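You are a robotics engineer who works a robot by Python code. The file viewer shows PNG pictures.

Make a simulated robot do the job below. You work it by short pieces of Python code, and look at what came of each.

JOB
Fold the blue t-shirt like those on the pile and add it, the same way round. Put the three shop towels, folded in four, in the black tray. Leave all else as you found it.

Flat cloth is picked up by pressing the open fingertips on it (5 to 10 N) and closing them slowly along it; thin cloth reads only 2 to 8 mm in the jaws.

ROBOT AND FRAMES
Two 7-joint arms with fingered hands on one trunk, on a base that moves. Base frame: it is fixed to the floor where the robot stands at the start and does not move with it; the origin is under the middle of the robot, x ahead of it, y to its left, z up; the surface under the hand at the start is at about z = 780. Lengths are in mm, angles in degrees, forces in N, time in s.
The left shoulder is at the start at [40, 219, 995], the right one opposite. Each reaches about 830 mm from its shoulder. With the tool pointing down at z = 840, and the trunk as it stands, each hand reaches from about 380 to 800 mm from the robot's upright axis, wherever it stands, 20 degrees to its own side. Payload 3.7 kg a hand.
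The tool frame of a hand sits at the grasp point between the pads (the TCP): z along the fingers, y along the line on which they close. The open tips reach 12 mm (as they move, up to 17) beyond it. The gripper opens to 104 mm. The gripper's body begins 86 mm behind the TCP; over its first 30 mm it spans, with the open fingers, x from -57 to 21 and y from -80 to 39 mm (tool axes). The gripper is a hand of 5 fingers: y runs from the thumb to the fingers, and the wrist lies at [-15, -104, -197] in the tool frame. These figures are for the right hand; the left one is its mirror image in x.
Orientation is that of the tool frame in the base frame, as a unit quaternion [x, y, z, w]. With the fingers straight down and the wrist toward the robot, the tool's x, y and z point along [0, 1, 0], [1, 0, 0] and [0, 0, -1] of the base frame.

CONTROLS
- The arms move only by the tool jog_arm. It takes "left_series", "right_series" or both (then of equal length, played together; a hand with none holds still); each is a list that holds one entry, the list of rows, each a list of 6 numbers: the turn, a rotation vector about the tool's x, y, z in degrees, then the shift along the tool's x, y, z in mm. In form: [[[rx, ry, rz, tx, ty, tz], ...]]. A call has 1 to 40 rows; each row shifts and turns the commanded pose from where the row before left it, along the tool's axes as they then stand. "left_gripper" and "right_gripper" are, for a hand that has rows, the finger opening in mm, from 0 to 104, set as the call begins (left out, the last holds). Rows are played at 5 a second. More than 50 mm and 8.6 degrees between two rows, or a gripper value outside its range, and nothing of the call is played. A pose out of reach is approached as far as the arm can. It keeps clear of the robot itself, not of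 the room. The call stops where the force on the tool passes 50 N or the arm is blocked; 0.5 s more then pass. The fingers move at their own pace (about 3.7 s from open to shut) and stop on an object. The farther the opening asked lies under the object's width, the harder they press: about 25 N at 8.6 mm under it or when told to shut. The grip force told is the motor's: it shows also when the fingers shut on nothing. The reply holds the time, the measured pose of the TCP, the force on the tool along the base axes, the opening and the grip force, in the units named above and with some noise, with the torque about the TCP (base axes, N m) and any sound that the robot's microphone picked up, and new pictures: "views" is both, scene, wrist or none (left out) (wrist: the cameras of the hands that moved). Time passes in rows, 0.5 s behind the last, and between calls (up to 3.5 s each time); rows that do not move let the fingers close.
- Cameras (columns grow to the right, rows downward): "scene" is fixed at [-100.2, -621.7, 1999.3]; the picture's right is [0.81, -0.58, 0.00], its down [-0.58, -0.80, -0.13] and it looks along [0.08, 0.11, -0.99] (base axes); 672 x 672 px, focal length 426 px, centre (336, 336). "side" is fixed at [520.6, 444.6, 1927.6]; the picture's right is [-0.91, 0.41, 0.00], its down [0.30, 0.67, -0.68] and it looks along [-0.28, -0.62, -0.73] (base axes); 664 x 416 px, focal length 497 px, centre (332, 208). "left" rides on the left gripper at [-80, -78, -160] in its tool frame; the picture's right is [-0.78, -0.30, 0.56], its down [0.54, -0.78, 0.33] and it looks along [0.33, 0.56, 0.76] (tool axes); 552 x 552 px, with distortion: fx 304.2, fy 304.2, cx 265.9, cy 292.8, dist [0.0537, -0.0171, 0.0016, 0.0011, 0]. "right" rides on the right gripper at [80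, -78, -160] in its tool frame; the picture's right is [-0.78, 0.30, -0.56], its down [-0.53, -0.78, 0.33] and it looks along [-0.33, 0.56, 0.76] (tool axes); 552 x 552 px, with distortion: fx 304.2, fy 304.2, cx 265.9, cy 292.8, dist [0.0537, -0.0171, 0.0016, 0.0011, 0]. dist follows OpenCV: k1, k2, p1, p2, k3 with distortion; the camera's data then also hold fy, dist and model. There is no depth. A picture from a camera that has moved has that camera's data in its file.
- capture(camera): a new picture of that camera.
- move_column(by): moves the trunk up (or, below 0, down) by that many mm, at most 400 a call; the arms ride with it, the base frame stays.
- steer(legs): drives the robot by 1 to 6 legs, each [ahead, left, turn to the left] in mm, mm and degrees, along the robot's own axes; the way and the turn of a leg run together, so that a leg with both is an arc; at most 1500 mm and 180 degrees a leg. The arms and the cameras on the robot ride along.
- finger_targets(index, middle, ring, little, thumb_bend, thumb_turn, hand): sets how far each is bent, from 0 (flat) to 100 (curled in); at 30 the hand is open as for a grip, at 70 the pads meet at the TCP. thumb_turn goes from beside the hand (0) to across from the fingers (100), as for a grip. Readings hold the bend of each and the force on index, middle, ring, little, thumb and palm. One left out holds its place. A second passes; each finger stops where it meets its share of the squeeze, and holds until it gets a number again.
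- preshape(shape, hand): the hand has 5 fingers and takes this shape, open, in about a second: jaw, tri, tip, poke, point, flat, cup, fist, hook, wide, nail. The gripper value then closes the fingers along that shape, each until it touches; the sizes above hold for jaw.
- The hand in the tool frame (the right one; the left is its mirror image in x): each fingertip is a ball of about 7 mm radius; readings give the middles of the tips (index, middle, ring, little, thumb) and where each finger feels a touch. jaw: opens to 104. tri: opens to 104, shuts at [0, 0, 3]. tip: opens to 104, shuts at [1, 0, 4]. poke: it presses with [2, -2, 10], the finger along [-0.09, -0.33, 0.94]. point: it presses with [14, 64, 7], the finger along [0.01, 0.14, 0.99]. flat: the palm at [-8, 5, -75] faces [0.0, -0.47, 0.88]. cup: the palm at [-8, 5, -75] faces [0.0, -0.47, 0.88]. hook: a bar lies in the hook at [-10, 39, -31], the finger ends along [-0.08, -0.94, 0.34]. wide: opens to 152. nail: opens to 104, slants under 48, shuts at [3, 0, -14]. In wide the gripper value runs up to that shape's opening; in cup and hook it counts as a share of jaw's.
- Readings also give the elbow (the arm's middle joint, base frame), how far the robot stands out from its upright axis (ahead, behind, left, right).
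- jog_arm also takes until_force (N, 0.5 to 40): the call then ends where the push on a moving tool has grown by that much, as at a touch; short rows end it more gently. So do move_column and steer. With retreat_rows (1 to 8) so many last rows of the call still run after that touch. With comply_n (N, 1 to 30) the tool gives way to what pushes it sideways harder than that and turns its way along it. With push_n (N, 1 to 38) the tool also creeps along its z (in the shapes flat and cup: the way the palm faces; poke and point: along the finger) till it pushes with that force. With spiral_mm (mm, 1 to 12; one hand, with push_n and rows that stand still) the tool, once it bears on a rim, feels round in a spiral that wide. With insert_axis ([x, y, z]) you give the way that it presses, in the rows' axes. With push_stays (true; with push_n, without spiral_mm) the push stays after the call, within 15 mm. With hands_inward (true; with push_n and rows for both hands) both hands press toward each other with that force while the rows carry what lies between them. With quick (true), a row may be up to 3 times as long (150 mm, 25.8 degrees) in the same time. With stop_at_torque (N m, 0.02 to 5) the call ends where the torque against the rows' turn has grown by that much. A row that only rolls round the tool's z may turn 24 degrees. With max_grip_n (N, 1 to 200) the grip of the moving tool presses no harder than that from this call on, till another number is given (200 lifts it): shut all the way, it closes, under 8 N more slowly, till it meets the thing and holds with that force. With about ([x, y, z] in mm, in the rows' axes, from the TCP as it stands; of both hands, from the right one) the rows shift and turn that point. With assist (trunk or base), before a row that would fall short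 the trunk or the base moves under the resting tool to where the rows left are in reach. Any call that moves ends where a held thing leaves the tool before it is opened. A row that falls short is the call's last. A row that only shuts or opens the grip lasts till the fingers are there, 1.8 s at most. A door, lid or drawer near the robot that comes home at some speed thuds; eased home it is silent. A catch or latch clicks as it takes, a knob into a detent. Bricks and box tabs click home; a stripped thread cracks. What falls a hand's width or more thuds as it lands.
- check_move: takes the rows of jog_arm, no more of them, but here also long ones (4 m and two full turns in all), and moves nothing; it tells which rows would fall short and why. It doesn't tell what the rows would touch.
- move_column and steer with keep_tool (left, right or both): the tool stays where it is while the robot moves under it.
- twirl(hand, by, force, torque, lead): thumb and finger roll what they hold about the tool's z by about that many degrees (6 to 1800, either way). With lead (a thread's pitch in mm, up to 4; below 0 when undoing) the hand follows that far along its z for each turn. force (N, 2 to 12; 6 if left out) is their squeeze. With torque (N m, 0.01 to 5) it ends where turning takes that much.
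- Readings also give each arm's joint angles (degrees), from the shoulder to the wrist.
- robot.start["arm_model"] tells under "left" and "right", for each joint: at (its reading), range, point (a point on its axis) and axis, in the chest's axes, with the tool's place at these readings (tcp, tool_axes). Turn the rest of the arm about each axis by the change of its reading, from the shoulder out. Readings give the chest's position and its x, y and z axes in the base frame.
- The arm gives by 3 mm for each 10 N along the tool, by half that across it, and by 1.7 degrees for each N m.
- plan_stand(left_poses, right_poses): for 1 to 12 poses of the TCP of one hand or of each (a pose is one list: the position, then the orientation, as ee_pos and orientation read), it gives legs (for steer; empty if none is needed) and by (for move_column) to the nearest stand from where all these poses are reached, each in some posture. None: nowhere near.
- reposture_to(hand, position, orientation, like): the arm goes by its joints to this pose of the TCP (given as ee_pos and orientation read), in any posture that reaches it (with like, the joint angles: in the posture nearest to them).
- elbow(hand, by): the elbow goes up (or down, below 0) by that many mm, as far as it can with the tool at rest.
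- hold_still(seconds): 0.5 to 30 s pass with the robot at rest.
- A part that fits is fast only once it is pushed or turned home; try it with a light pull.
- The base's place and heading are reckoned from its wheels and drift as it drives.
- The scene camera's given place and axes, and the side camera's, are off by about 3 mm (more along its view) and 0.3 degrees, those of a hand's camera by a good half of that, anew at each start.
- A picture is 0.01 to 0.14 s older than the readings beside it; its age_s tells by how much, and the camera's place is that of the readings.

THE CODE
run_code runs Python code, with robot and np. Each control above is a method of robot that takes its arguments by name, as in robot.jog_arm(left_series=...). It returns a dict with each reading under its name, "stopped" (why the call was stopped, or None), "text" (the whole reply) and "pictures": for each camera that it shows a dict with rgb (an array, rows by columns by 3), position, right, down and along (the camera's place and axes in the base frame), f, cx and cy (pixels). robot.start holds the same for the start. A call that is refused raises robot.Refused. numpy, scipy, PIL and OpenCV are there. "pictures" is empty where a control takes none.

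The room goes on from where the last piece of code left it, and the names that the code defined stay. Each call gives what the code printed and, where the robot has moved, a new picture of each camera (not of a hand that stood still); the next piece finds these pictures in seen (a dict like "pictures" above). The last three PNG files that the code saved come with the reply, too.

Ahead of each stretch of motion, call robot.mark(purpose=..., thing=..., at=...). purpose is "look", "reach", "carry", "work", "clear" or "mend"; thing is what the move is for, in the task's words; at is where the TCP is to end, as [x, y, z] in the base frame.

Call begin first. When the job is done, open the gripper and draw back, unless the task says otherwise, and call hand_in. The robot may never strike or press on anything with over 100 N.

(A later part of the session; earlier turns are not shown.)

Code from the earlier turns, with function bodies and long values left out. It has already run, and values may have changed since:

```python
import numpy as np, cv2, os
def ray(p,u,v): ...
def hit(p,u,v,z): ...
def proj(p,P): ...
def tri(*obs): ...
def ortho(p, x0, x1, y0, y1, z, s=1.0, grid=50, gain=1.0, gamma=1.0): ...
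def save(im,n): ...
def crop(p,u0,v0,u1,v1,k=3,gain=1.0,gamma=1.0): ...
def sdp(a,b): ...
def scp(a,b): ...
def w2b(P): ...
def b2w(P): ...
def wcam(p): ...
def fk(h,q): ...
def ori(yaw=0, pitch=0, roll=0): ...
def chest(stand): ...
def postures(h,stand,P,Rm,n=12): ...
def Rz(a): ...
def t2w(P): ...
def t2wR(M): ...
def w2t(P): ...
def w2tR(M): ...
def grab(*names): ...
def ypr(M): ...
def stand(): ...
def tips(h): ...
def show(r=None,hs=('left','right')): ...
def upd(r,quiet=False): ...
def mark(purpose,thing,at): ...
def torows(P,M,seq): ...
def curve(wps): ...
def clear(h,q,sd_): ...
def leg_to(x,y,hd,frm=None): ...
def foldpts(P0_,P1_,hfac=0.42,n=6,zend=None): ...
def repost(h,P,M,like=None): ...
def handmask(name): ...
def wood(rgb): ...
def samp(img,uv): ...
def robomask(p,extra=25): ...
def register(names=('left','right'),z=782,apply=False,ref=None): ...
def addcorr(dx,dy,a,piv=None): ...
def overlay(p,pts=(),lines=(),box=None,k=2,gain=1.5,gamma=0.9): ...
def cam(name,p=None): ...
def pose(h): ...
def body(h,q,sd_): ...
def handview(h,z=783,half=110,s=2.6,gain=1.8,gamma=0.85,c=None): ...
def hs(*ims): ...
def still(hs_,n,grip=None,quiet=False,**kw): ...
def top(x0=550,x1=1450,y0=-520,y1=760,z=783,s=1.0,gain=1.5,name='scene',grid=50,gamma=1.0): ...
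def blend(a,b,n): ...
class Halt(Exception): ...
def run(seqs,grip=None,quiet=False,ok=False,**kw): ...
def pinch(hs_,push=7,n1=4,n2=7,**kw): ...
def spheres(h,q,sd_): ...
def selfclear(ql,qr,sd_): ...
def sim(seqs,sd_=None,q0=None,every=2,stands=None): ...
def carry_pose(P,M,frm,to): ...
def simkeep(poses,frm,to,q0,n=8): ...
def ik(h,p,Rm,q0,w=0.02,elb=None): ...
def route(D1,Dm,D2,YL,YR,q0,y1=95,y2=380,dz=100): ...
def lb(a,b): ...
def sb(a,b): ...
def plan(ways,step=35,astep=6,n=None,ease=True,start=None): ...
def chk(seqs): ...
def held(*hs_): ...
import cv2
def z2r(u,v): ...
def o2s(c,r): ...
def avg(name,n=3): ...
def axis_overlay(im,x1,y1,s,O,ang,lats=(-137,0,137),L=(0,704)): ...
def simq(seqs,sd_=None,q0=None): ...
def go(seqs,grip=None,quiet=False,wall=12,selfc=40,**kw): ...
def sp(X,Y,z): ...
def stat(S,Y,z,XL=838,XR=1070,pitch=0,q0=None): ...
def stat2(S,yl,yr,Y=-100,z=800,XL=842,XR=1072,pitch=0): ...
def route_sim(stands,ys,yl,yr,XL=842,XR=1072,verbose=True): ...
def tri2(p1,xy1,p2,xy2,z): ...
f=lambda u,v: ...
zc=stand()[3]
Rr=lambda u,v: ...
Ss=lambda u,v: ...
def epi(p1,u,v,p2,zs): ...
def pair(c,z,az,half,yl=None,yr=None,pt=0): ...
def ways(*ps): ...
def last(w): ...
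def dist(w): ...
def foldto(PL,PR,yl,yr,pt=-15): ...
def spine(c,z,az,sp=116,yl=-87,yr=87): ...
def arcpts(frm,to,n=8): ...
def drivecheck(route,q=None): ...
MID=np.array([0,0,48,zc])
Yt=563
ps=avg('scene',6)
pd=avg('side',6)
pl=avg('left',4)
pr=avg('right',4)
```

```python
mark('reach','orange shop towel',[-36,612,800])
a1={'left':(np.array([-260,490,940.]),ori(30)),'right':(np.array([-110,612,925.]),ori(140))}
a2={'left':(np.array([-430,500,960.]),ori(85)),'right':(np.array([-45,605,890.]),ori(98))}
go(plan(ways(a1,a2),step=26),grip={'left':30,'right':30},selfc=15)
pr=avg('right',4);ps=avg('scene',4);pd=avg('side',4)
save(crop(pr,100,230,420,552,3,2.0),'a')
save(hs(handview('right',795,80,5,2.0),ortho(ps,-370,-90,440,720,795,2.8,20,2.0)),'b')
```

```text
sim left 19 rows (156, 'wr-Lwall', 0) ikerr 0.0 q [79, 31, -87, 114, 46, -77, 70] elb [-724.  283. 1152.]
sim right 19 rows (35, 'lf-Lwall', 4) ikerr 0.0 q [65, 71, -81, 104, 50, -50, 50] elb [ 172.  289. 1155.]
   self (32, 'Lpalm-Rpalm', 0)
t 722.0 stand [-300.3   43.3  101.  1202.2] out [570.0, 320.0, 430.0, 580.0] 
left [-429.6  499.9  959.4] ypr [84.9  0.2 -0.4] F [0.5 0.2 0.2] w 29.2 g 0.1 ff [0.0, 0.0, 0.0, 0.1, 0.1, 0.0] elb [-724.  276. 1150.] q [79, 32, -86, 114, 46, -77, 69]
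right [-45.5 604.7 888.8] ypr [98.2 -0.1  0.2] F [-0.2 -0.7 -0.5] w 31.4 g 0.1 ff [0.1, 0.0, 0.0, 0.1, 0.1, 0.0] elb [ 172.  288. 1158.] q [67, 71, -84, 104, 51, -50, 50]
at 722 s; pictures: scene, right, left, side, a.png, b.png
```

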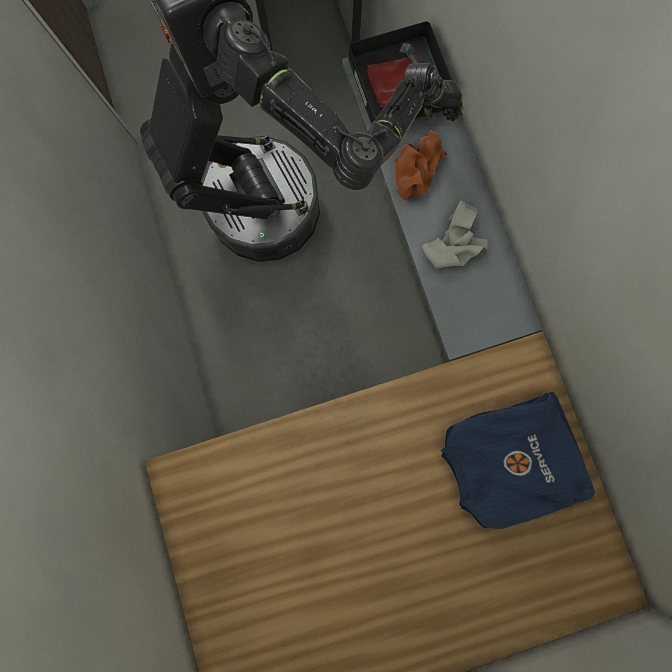

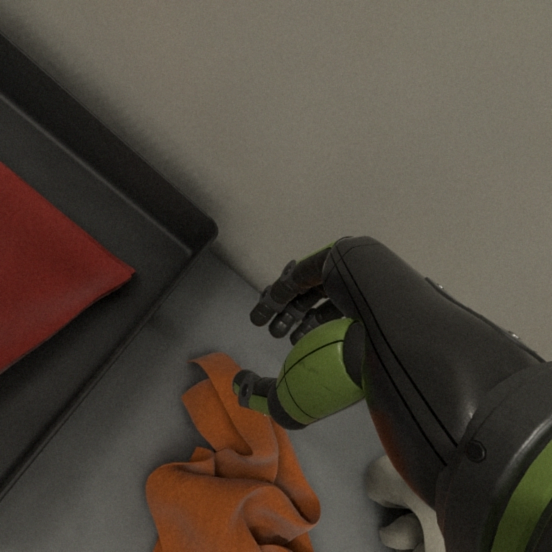

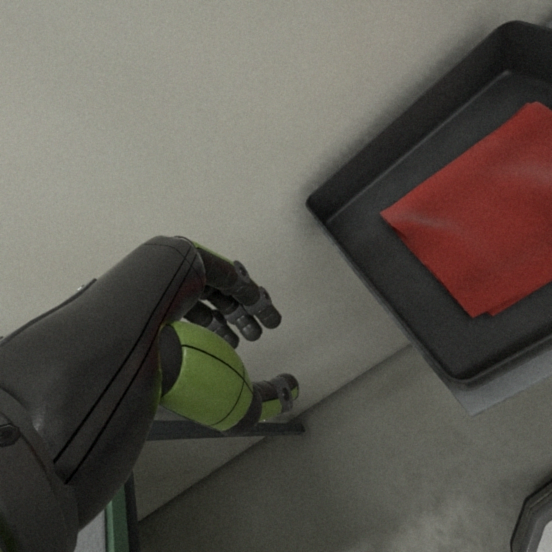

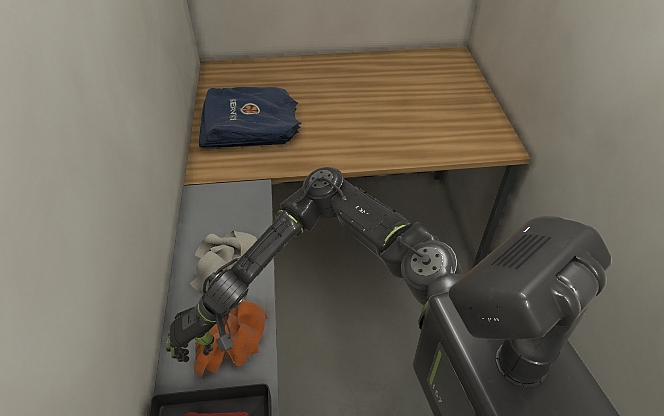

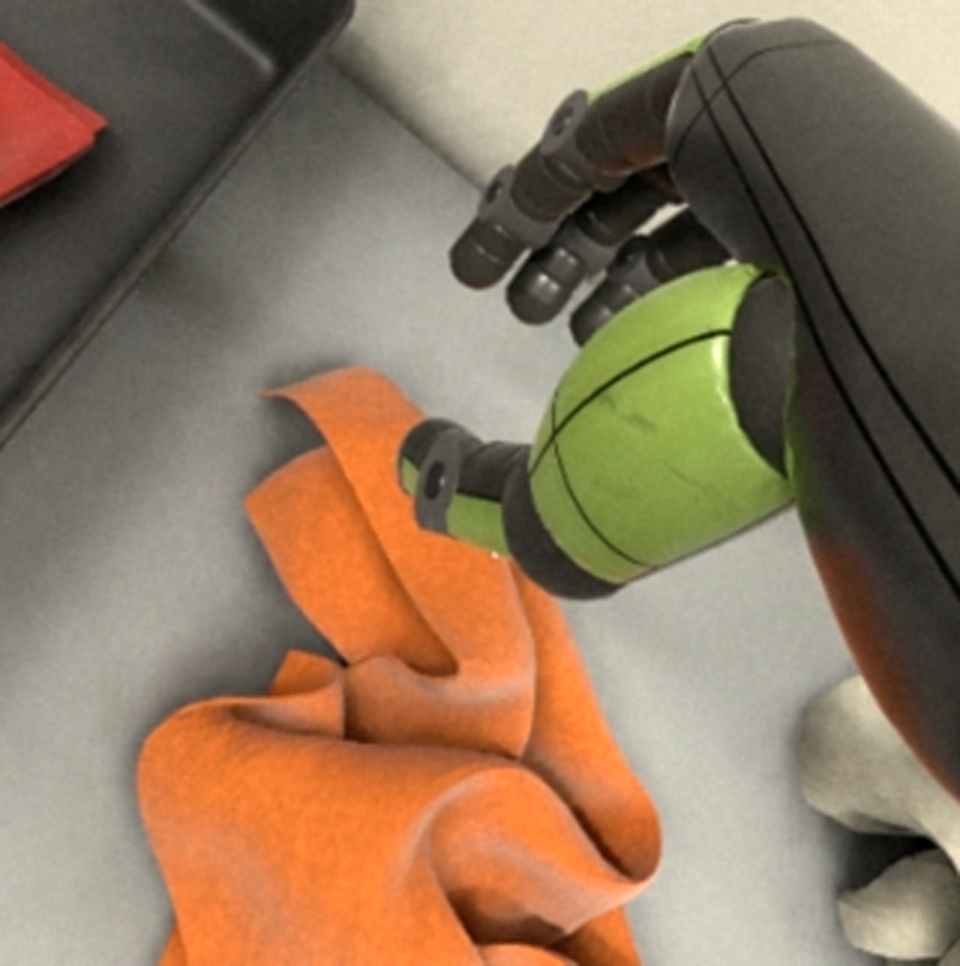

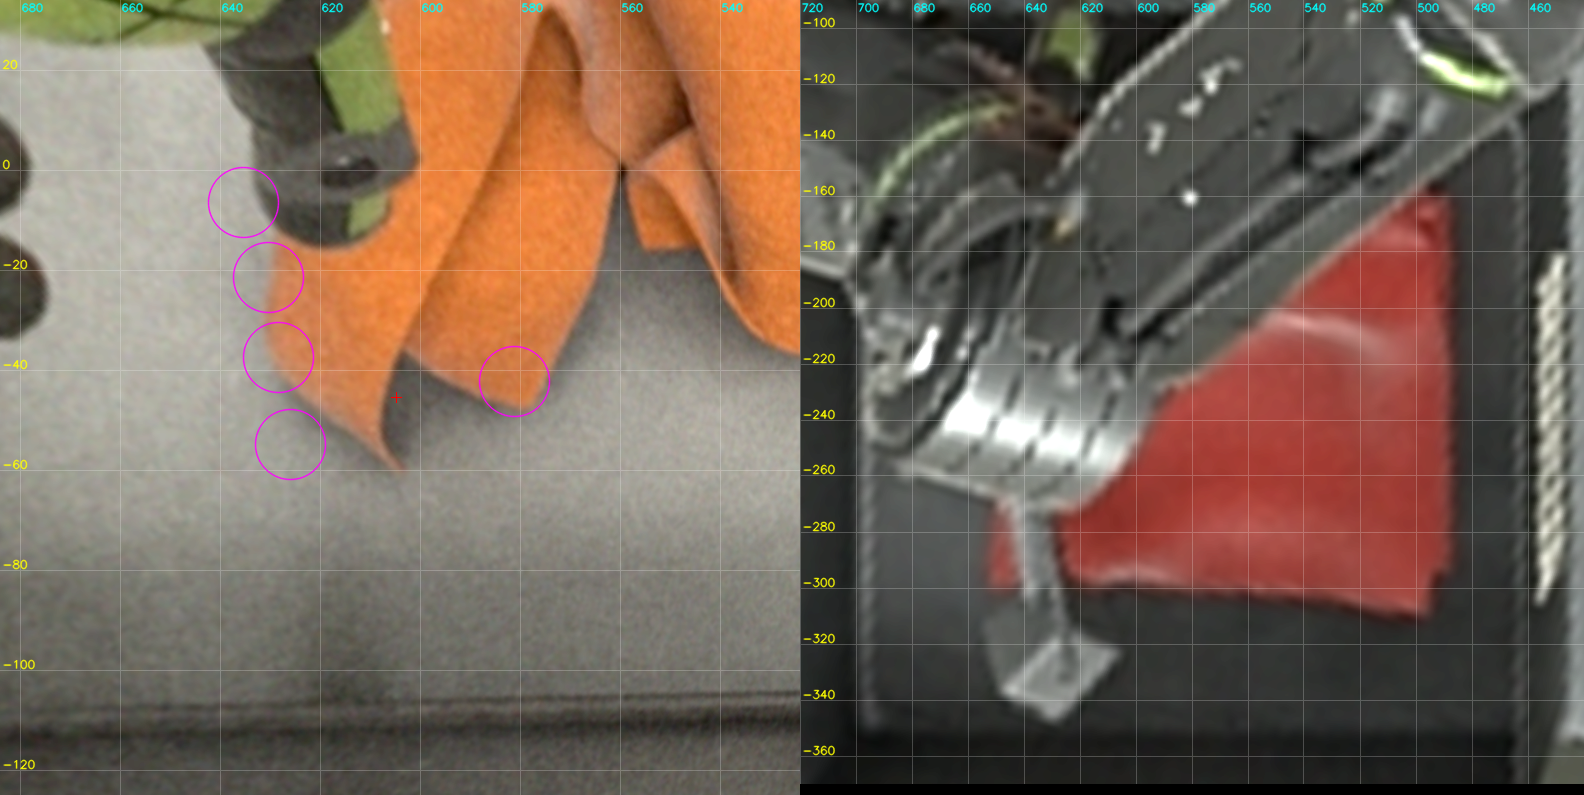

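```python
print('c4',hit(pr,100+288/3,230+651/3,783).round(1),'wall/shelf',hit(pr,100+400/3,230+120/3,780).round(1))
def shifted(p,d):
    q=dict(p);q['position']=p['position']+np.array(d,float);return q
prs=shifted(pr,(13,0,0))
im=crop(pr,170,335,260,440,10,2.0);im2=crop(ps,420,122,455,165,24,1.7)
for (u,v),col in (((430.6,130.0),(255,255,0)),((437.8,133.3),(0,255,0)),((428,136),(0,255,255)),((420.8,138.5),(255,0,255)),((426.5,142.5),(255,255,255))):
    cv2.circle(im2,(int((u-420+.5)*24),int((v-122+.5)*24)),5,col,-1)
    for z,q in zip(range(780,841,10),epi(ps,u,v,prs,range(780,841,10))):
        c=(int((q[0]-170+.5)*10),int((q[1]-335+.5)*10));cv2.circle(im,c,3,col,-1);cv2.putText(im,str(z),(c[0]+4,c[1]),0,.4,col,1)
save(hs(im,im2),'a')
```

```text
c4 [-11.1 556.5 783. ] wall/shelf [-71.2 721.2 780. ]
at 722 s; pictures: a.png
```

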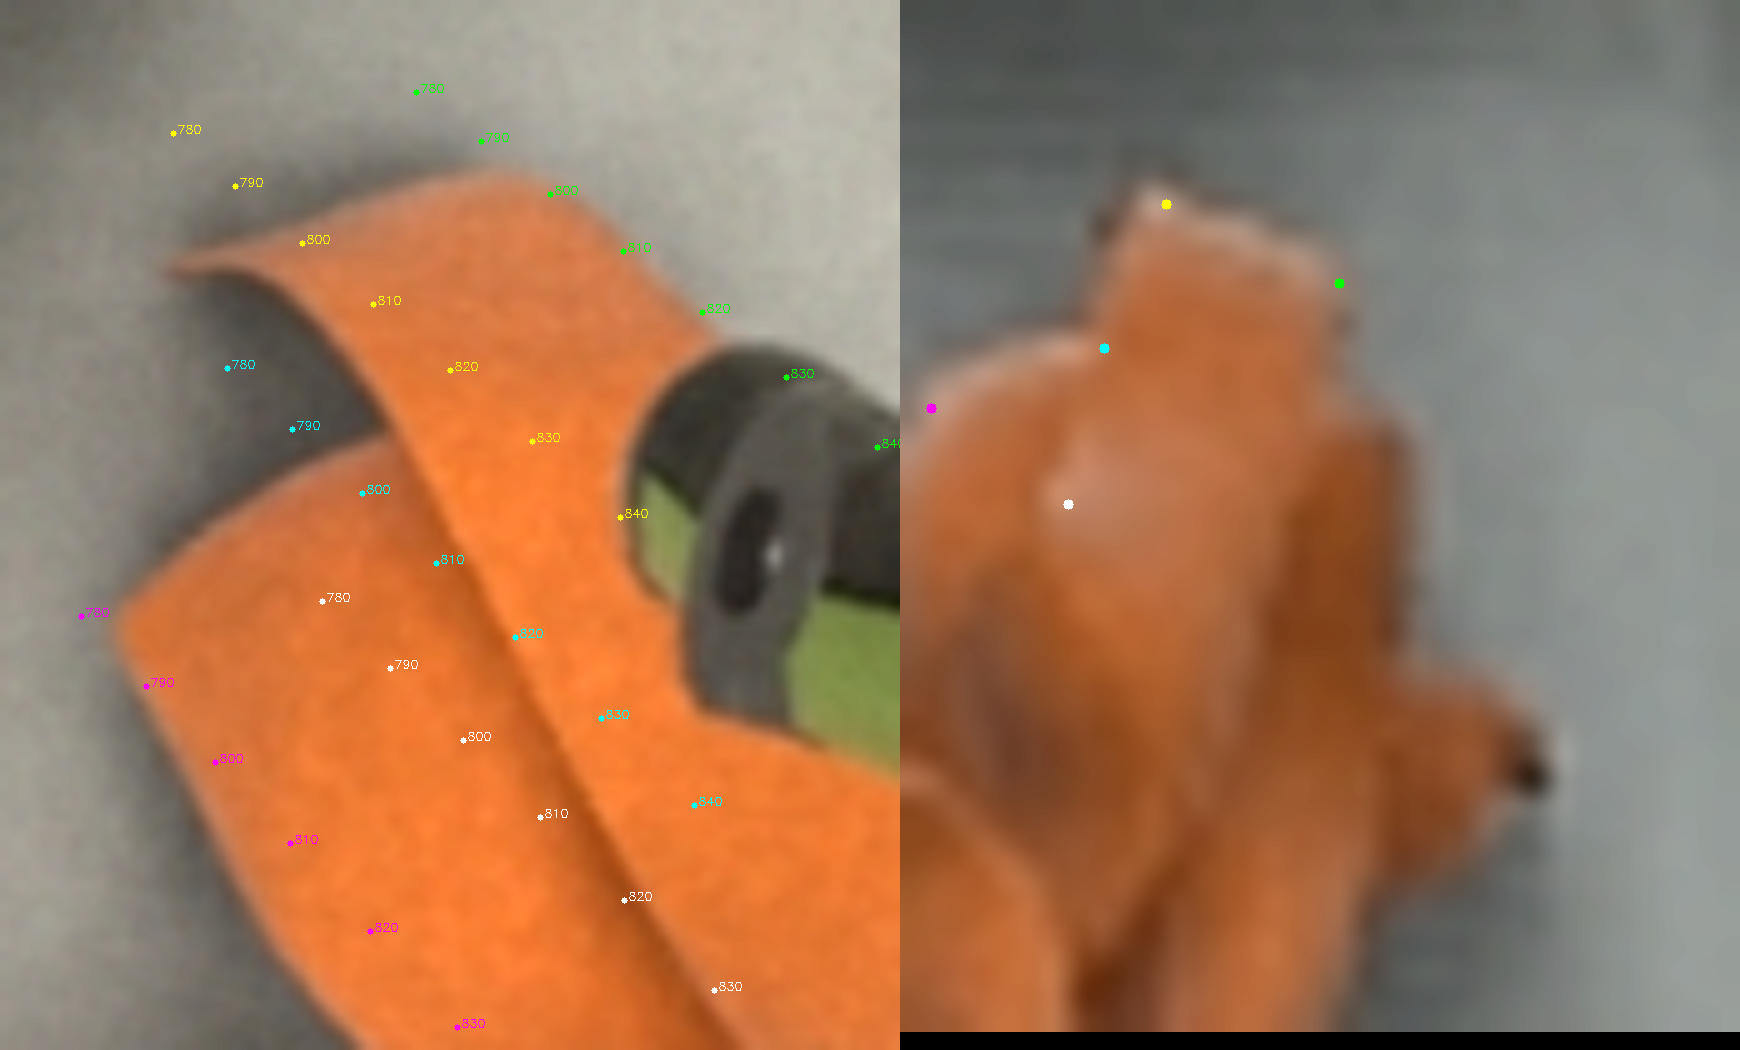

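```python
go(plan({'right':[((-41,610,835),ori(100)),((-40,610,803),ori(100))]},step=16),grip={'right':33},quiet=True)
pr=avg('right',2);a=crop(pr,170,260,370,460,4,2.0)
save(a,'a');print(tips('right').round(0))
```

```text
[[-50. 632. 799.]
 [-33. 634. 799.]
 [-16. 639. 803.]
 [ -2. 643. 814.]
 [-36. 586. 800.]]
at 724 s; pictures: scene, right, side, a.png
```

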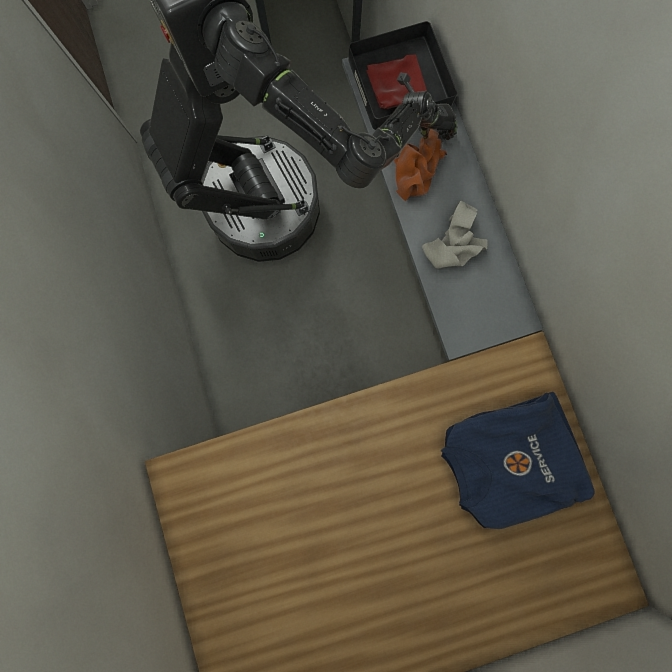

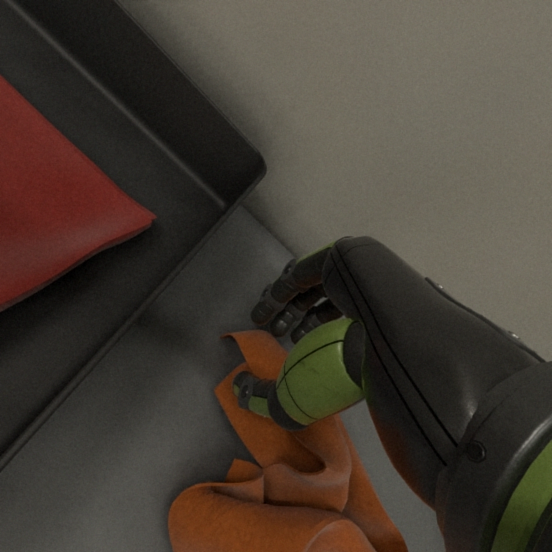

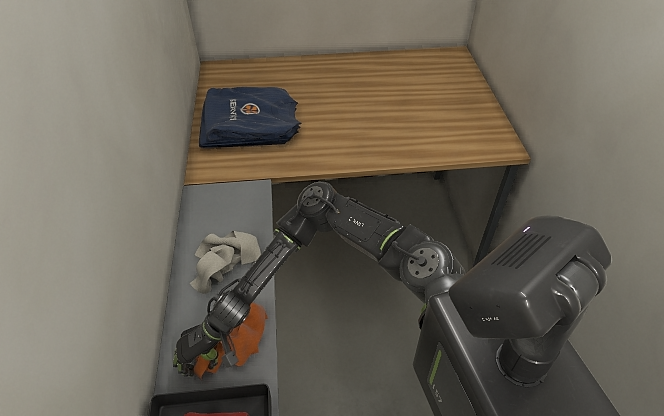

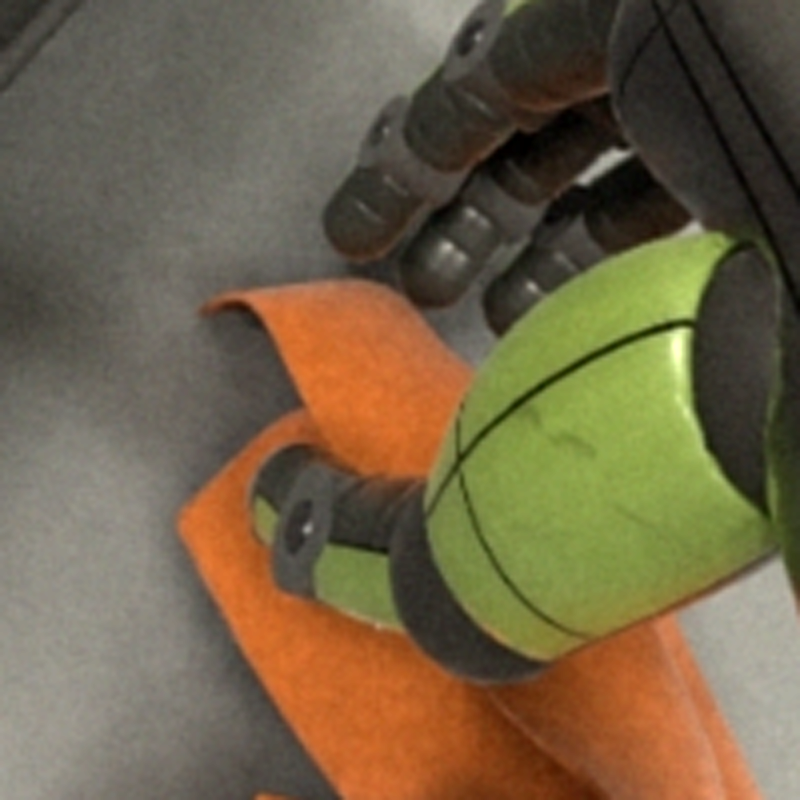

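```python
p0=shifted(prs,(-13,0,0))
O=lambda u,v:(p0,170+u/10-.5,335+v/10-.5);N=lambda u,v:(pr,170+u/4-.5,260+v/4-.5)
for n,a,b in (('tip',(165,270),(197,312)),('inner',(250,272),(245,305)),('green',(510,172),(375,282)),('mag',(117,625),(178,520))):
    print(n,tri(O(*a),N(*b)))
im=crop(pr,190,300,310,420,7,2.0)
for u,v in ((300,320),(390,430),(470,570)):
    for z,q in zip(range(785,831,5),epi(*O(u,v),pr,range(785,831,5))):
        c=(int((q[0]-190+.5)*7),int((q[1]-300+.5)*7));cv2.circle(im,c,3,(0,255,255),-1);cv2.putText(im,str(z),(c[0]+4,c[1]),0,.4,(0,255,255),1)
save(im,'a')
```

```text
tip (array([-60.1, 606.4, 786.8]), [1.3, 1.3])
inner (array([-56.7, 606.6, 798.6]), [1.7, 1.7])
green (array([-37.4, 632. , 788.6]), [0.4, 0.4])
mag (array([-41.5, 583.3, 773.1]), [0.4, 0.4])
at 724 s; pictures: a.png
```

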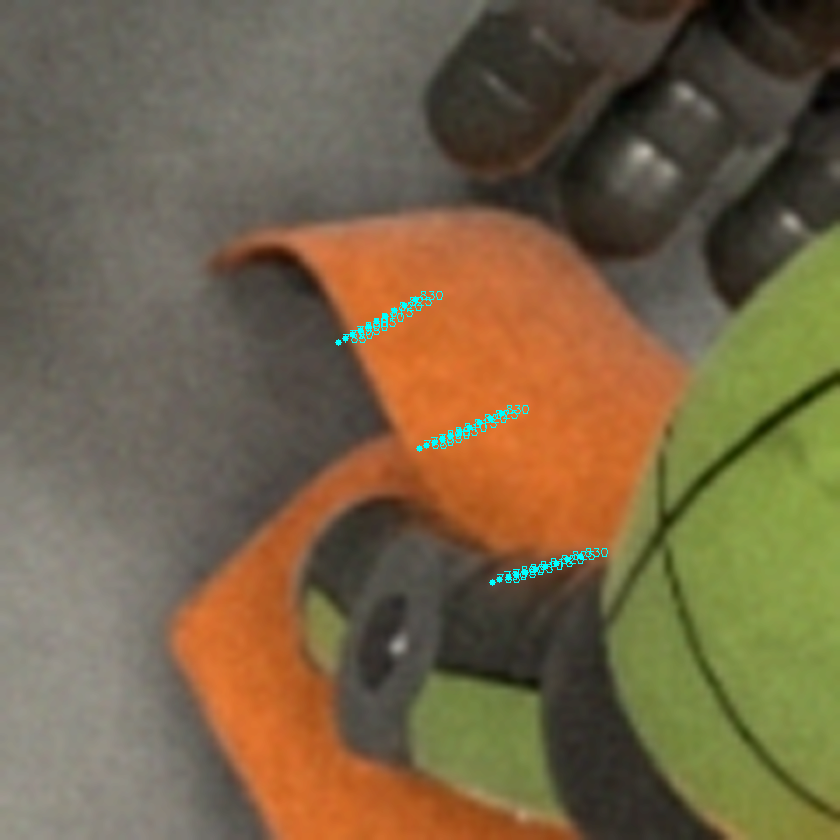

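```python
still(['right'],7,{'right':0})
pr=avg('right',2);a=crop(pr,170,260,370,460,4,2.0)
if held('right'):
    mark('carry','orange shop towel',[20,540,1280])
    go(plan({'right':[((-36,600,880),ori(100))]},step=18),quiet=True)
    pr=avg('right',2)
save(hs(a,crop(pr,120,260,412,552,2.75,2.0)),'a');show()
```

```text
t 727.3 stand [-300.3   43.3  101.  1202.8] out [550.0, 310.0, 430.0, 570.0] 
left [-430.   499.8  959.6] ypr [84.8  0.2 -0.3] F [0.4 0.7 0.2] w 29.2 g 0.0 ff [0.0, 0.1, 0.1, 0.0, 0.1, 0.0] elb [-725.  276. 1151.] q [79, 32, -86, 114, 46, -77, 69]
right [-39.9 609.7 803.7] ypr [99.6 -0.1  0.2] F [ 0.1 -0.9 -0.3] w 0.0 g 25.1 ff [0.0, 0.1, 0.0, 0.0, 0.1, 0.0] elb [ 157.  300. 1129.] q [59, 66, -88, 94, 43, -38, 54]
t 729.0 stand [-300.3   43.3  101.  1202.8] out [540.0, 310.0, 430.0, 580.0] 
left [-430.1  499.8  959.6] ypr [84.8  0.2 -0.3] F [0.4 0.9 0.2] w 29.2 g 0.1 ff [0.0, 0.0, 0.0, 0.0, 0.0, 0.0] elb [-725.  276. 1151.] q [79, 32, -86, 114, 46, -77, 69]
right [-36.3 599.2 879.9] ypr [100.1  -0.    0.3] F [ 0.2 -0.9 -0.8] w 0.0 g 25.2 ff [0.0, 0.0, 0.0, 0.1, 0.0, 0.0] elb [ 176.  281. 1159.] q [66, 73, -84, 104, 51, -46, 47]
at 729 s; pictures: scene, right, side, a.png
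```

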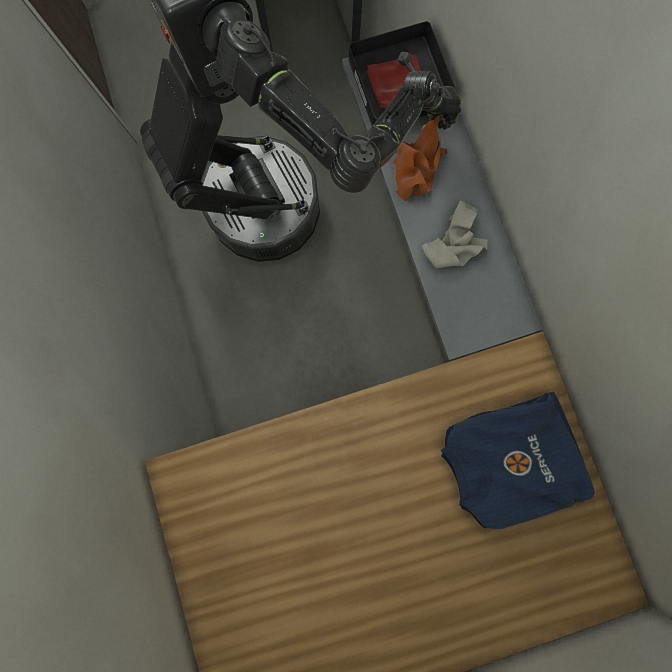

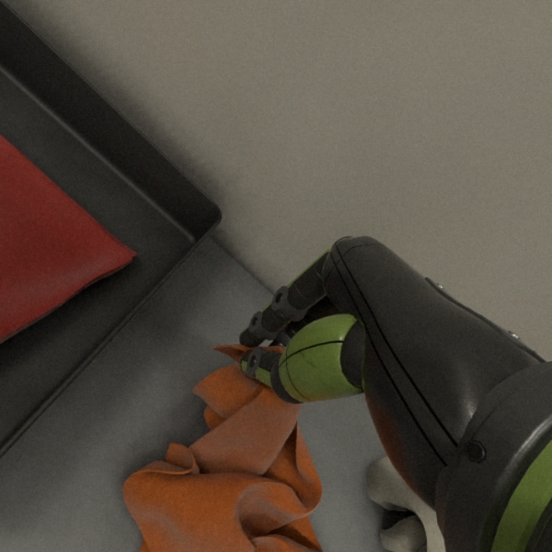

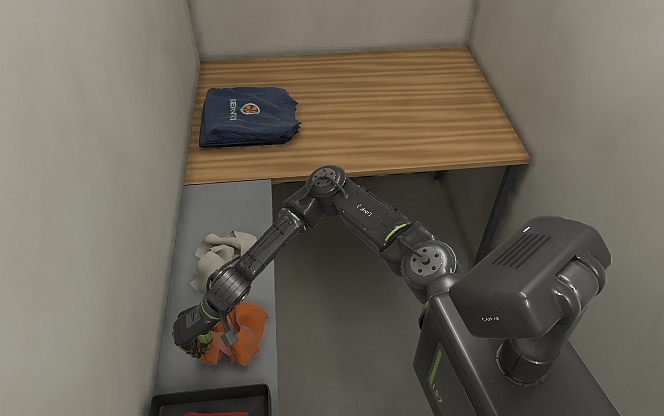

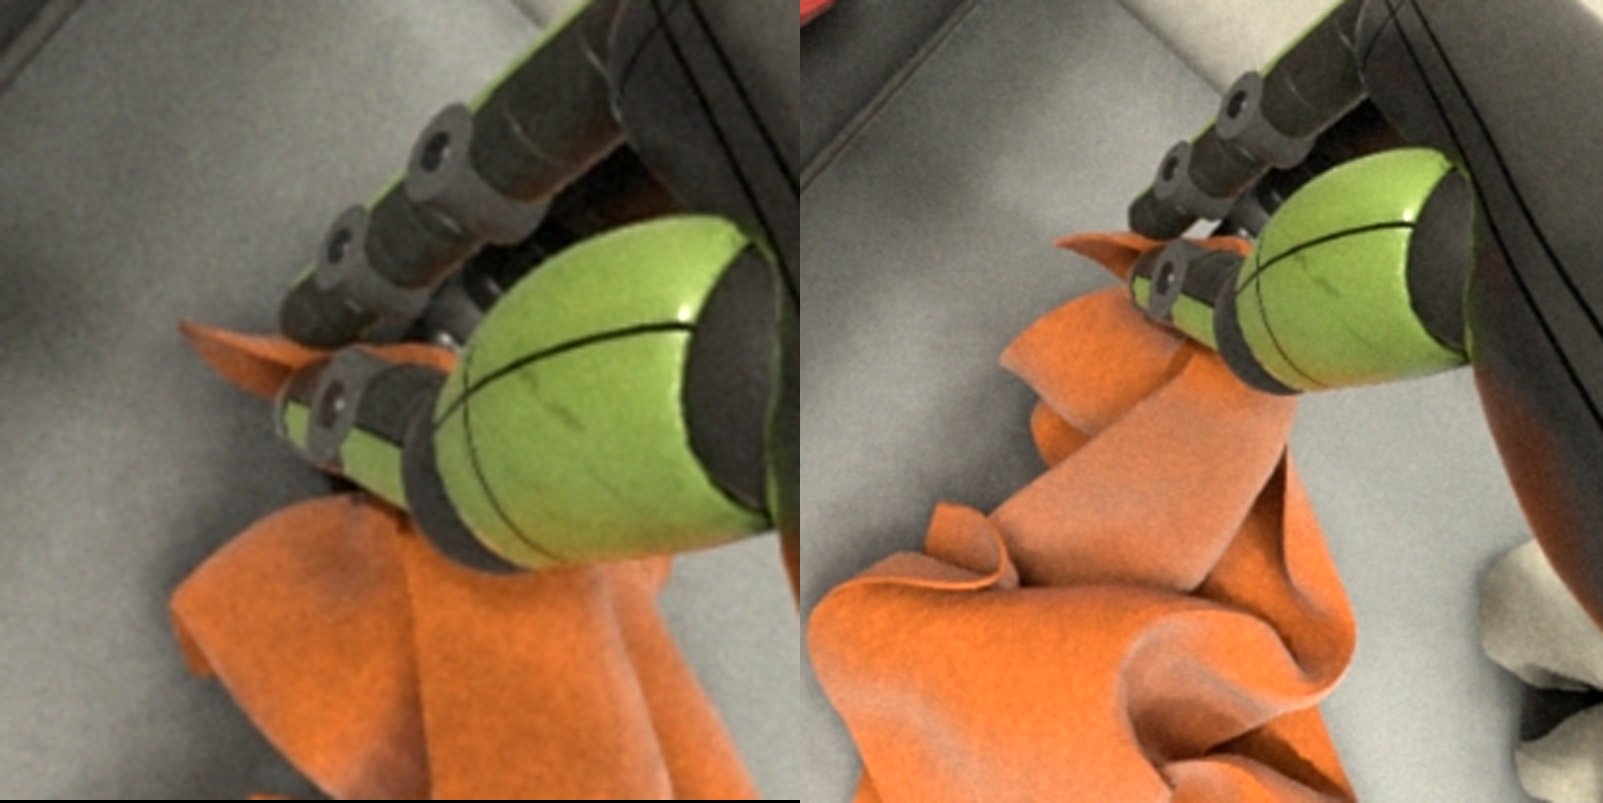

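```python
def rel(a,l,z,yaw,pitch=0,roll=0,s=None):
    s=stand() if s is None else s;p=Rz(s[2])@np.array([a,l,0.])+[s[0],s[1],z];return (p,ori(s[2]+yaw,pitch,roll))
SF=np.array([300,35,8,zc])
W={'right':[((-25,575,1020),ori(103,8)),((-90,560,1230),ori(120,25)),rel(490,-90,1330,40,35)],
   'left':[((-435,495,970),ori(85,0,-5)),((-440,490,1000),ori(85,0,-25)),rel(510,150,1040,-20,0,-50)]}
w=plan(W,step=32);q=sim(w)
drivecheck([MID,SF],q)
print({h:(carry_pose(*last(w)[h],stand(),SF)[0].round(0)) for h in w})
```

```text
sim right 23 rows (69, 'lf-Lwall', 0) ikerr 0.0 q [102, 50, -59, 110, 81, -59, 29] elb [  92.  375. 1262.]
sim left 23 rows (149, 'lf-Lwall', 22) ikerr 0.0 q [61, 57, -59, 95, 113, -50, 19] elb [-809.  157. 1121.]
   self (166, 'Rcam-head', 22)
drive ((29, 'elb-Rwall', 'right'), [300.0, 35.0, 8.0])
{'right': array([ 798.,   14., 1330.]), 'left': array([ 784.,  255., 1040.])}
at 729 s; pictures: none, as the robot has not moved
```

```python
for lp in (rel(540,130,1000,-20,0,-25),rel(550,110,1020,-20,10,-40)):
    P0=pose('left')[0]
    W={'right':[((-25,575,1020),ori(103,8)),((-90,560,1230),ori(120,25)),rel(510,-90,1330,40,35)],
       'left':[(P0*.7+lp[0]*.3,ori(84,0,-7)),(P0*.3+lp[0]*.7,ori(82,0,-18)),lp]}
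    w=plan(W,step=32);q=sim(w)
    drivecheck([MID,SF],q)
    print({h:(carry_pose(*last(w)[h],stand(),SF)[0].round(0)) for h in w})
pl=avg('left');print(hit(pl,303,430,0).round(0),[hit(pl,120,492,z).round(0) for z in (750,850,950)])
```

```text
sim right 23 rows (69, 'lf-Lwall', 0) ikerr 0.0 q [102, 48, -60, 106, 81, -58, 26] elb [  83.  381. 1261.]
sim left 23 rows (116, 'lf-Lwall', 22) ikerr 0.0 q [74, 50, -74, 97, 84, -52, 33] elb [-791.  206. 1149.]
   self (184, 'Rcam-head', 20)
drive ((33, 'lf-Lwall', 'left'), [-145.0, 57.0, 75.0])
{'right': array([ 818.,   17., 1330.]), 'left': array([ 817.,  239., 1000.])}
sim right 23 rows (69, 'lf-Lwall', 0) ikerr 0.0 q [102, 48, -60, 106, 81, -58, 26] elb [  83.  381. 1261.]
sim left 23 rows (108, 'lf-Lwall', 22) ikerr 0.0 q [67, 52, -68, 99, 87, -37, 36] elb [-796.  186. 1126.]
   self (184, 'Rcam-head', 20)
drive ((31, 'lf-Lwall', 'left'), [-145.0, 57.0, 75.0])
{'right': array([ 818.,   17., 1330.]), 'left': array([ 829.,  220., 1020.])}
[-881.  666.    0.] [array([-880.,  567.,  750.]), array([-739.,  526.,  850.]), array([-598.,  485.,  950.])]
at 729 s; pictures: none, as the robot has not moved
```

```python
lp=rel(525,130,1020,-20,10,-40);P0=pose('left')[0]
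W={'right':[((-15,575,1020),ori(103,8)),((-50,560,1240),ori(118,25)),((-130,555,1320),ori(132,33)),rel(510,-90,1335,40,35)],
   'left':[(P0*.7+lp[0]*.3,ori(84,0,-7)),(P0*.4+lp[0]*.6,ori(82,3,-20)),(P0*.15+lp[0]*.85,ori(82,7,-32)),lp]}
go(plan(W,step=28))
pl,pr,pd=grab('left','right','side')
save(hs(crop(pl,0,0,552,552,1.5,1.8),crop(pr,0,0,552,552,1.5,1.8)),'a')
```

```text
sim right 29 rows (68, 'lf-Lwall', 0) ikerr 0.0 q [103, 48, -60, 105, 82, -58, 26] elb [  82.  381. 1264.]
sim left 29 rows (137, 'lf-Lwall', 26) ikerr 0.0 q [67, 58, -70, 104, 89, -35, 36] elb [-813.  158. 1136.]
   self (182, 'Rcam-head', 26)
t 736.1 stand [-300.3   43.3  101.  1202.1] out [590.0, 320.0, 550.0, 520.0] 
left [-528.   534.2 1019.3] ypr [ 80.9  10.2 -39.6] F [-0.6 -0.4  1.3] w 29.2 g 0.2 ff [0.0, 0.0, 0.1, 0.0, 0.0, 0.1] elb [-811.  156. 1138.] q [67, 58, -71, 104, 89, -35, 36]
right [-312.1  559.3 1332.3] ypr [140.8  34.9  -0.3] F [ 0.4 -0.8 -1.1] w 0.0 g 25.2 ff [0.1, 0.0, 0.1, 0.1, 0.0, 0.0] elb [  83.  377. 1268.] q [104, 48, -62, 105, 82, -58, 27]
at 737 s; pictures: scene, right, left, side, a.png
```

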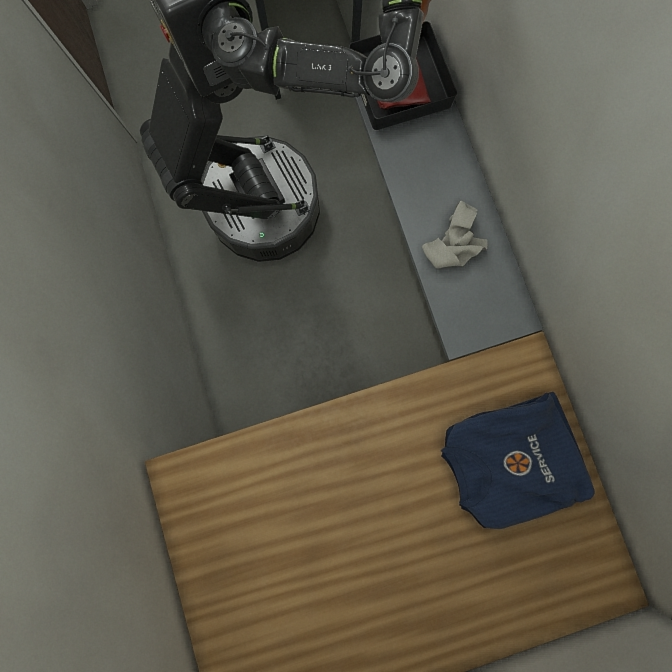

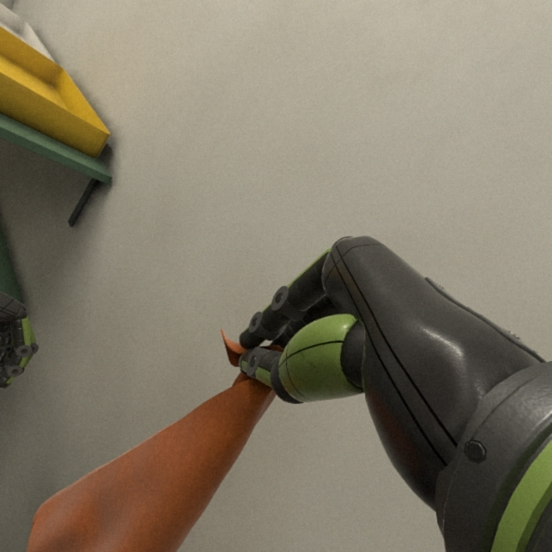

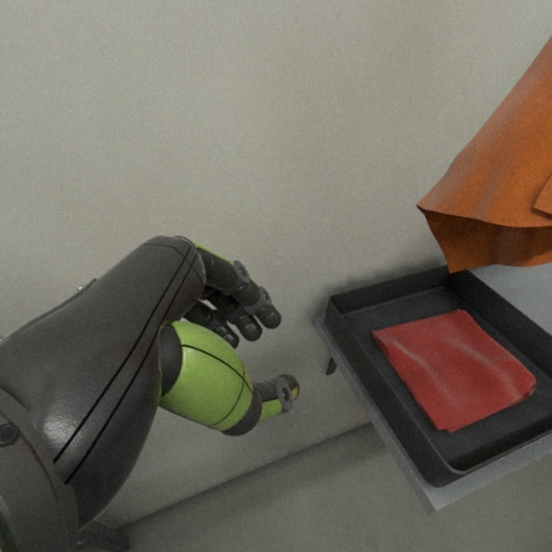

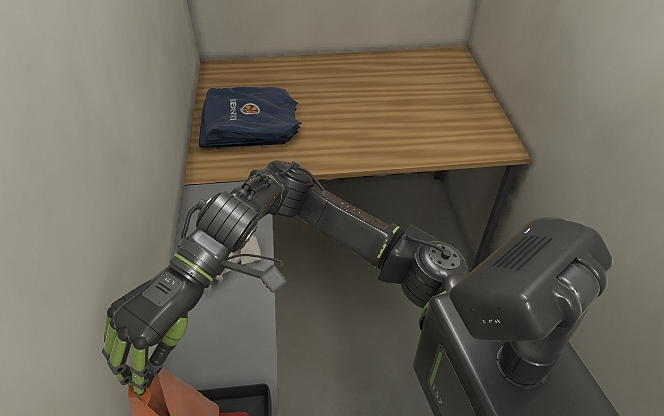

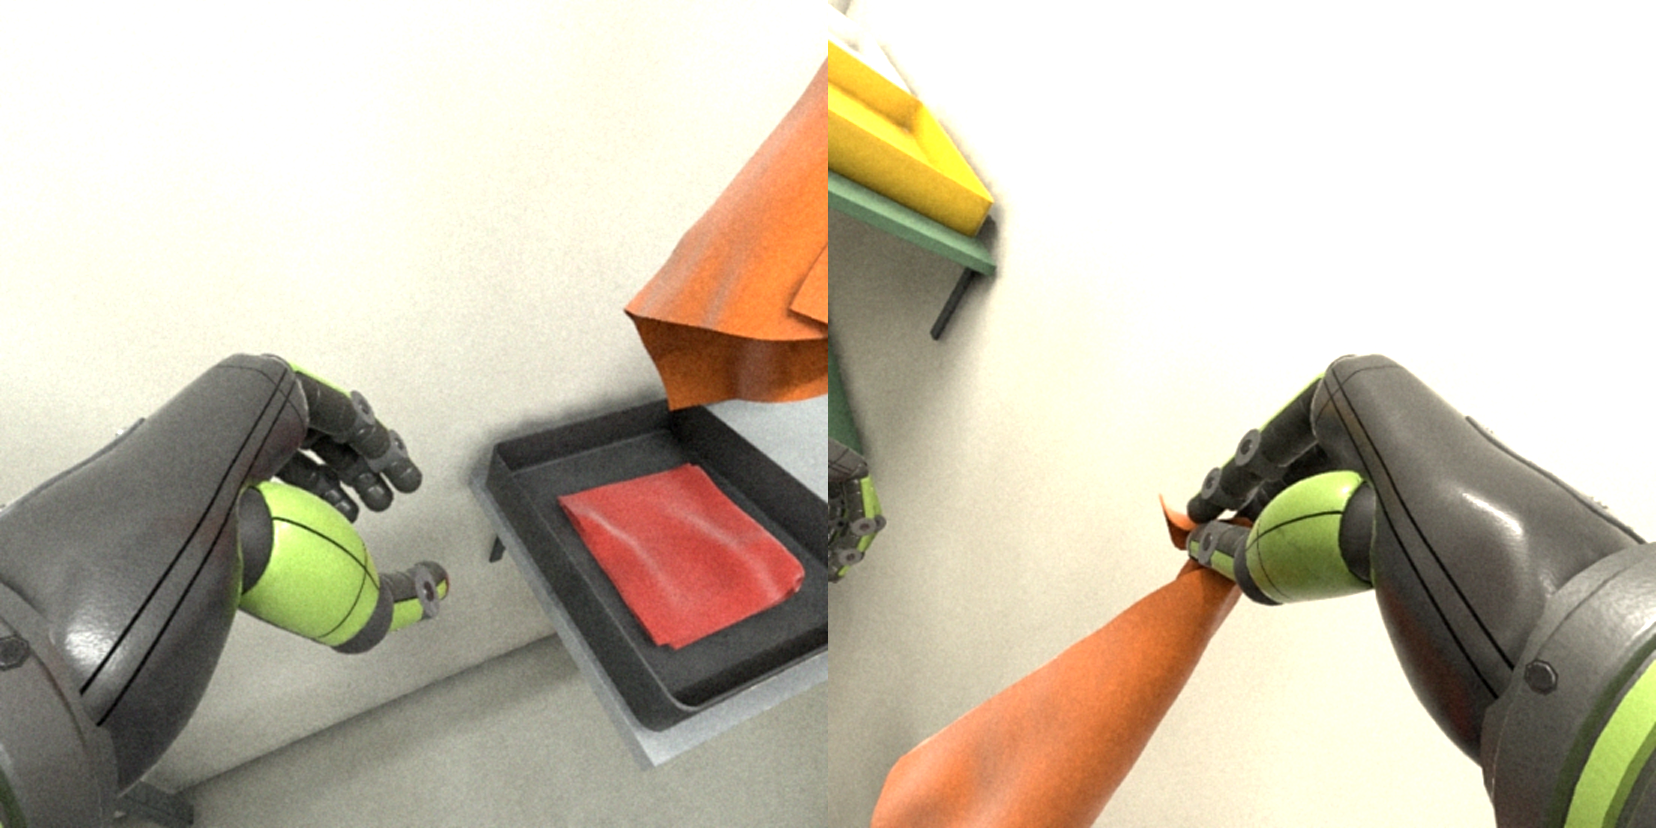

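```python
drivecheck([MID,SF])
mark('carry','orange shop towel',[815,15,1332])
upd(robot.steer(legs=[leg_to(*MID[:3]),leg_to(*SF[:3],frm=MID)]))
```

```text
drive ((38, 'elb-Rwall', 'right'), [300.0, 35.0, 8.0])
t 742.7 stand [ 309.6   53.7   10.5 1202. ] out [590.0, 310.0, 550.0, 520.0] 
left [ 802.3  274.5 1019.9] ypr [ -9.8  10.2 -39.9] F [-1.  -0.   1.2] w 29.2 g 0.0 ff [0.0, 0.1, 0.1, 0.0, 0.0, 0.0] elb [ 431.  562. 1138.] q [67, 58, -71, 104, 89, -35, 36]
right [ 830.4   55.2 1331.6] ypr [50.2 34.8 -0.5] F [-1.   0.1 -0.9] w 0.0 g 24.8 ff [0.0, 0.1, 0.1, 0.1, 0.0, 0.1] elb [ 641. -336. 1267.] q [104, 48, -62, 106, 82, -58, 26]
at 743 s; pictures: scene, right, left, side
```

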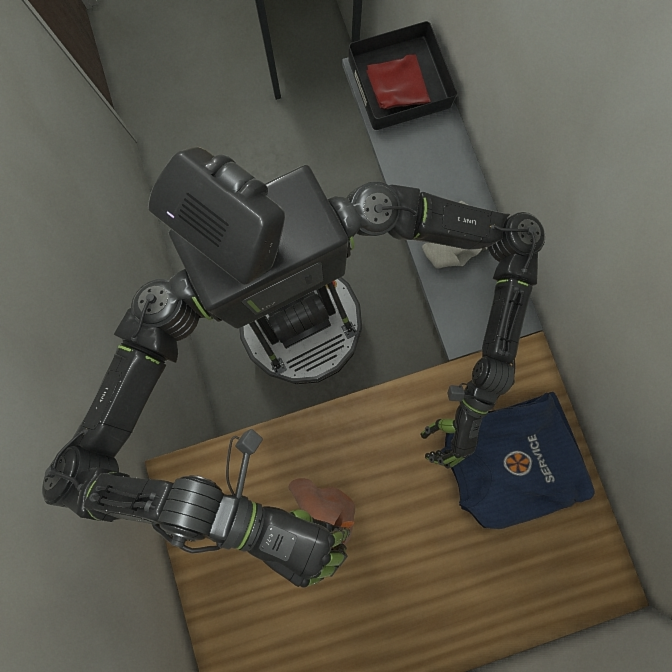

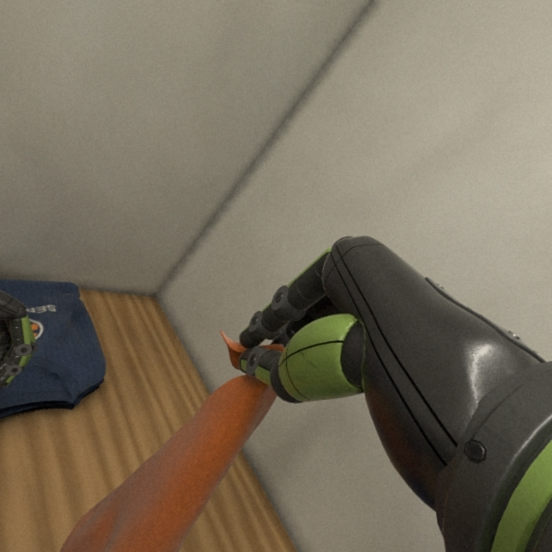

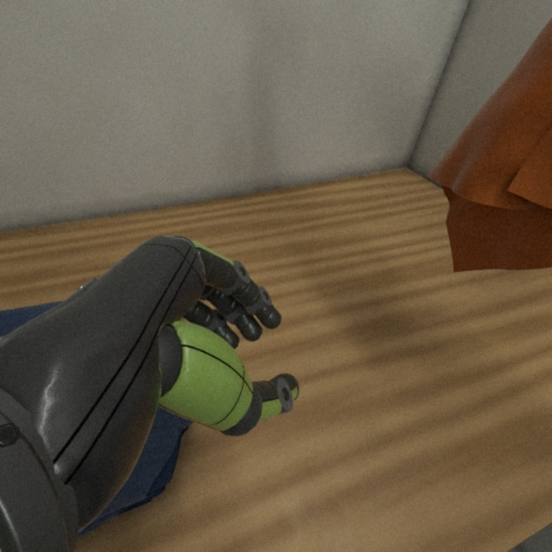

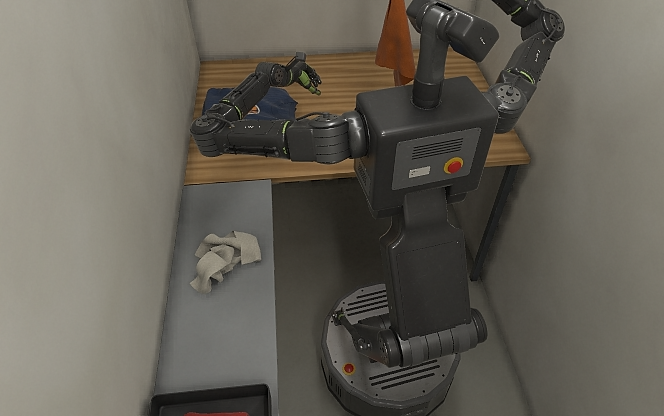

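```python
pl,ps,pr,pd=grab('left','scene','right','side')
save(hs(crop(pl,250,100,552,500,2.4,1.8),crop(ps,270,400,390,540,7,1.7)),'a')
save(hs(ortho(pl,600,1450,-520,400,781,0.9,50,1.5),ortho(ps,600,1450,-520,400,781,0.9,50,1.5)),'b')
```

```text
at 747 s; pictures: a.png, b.png
```

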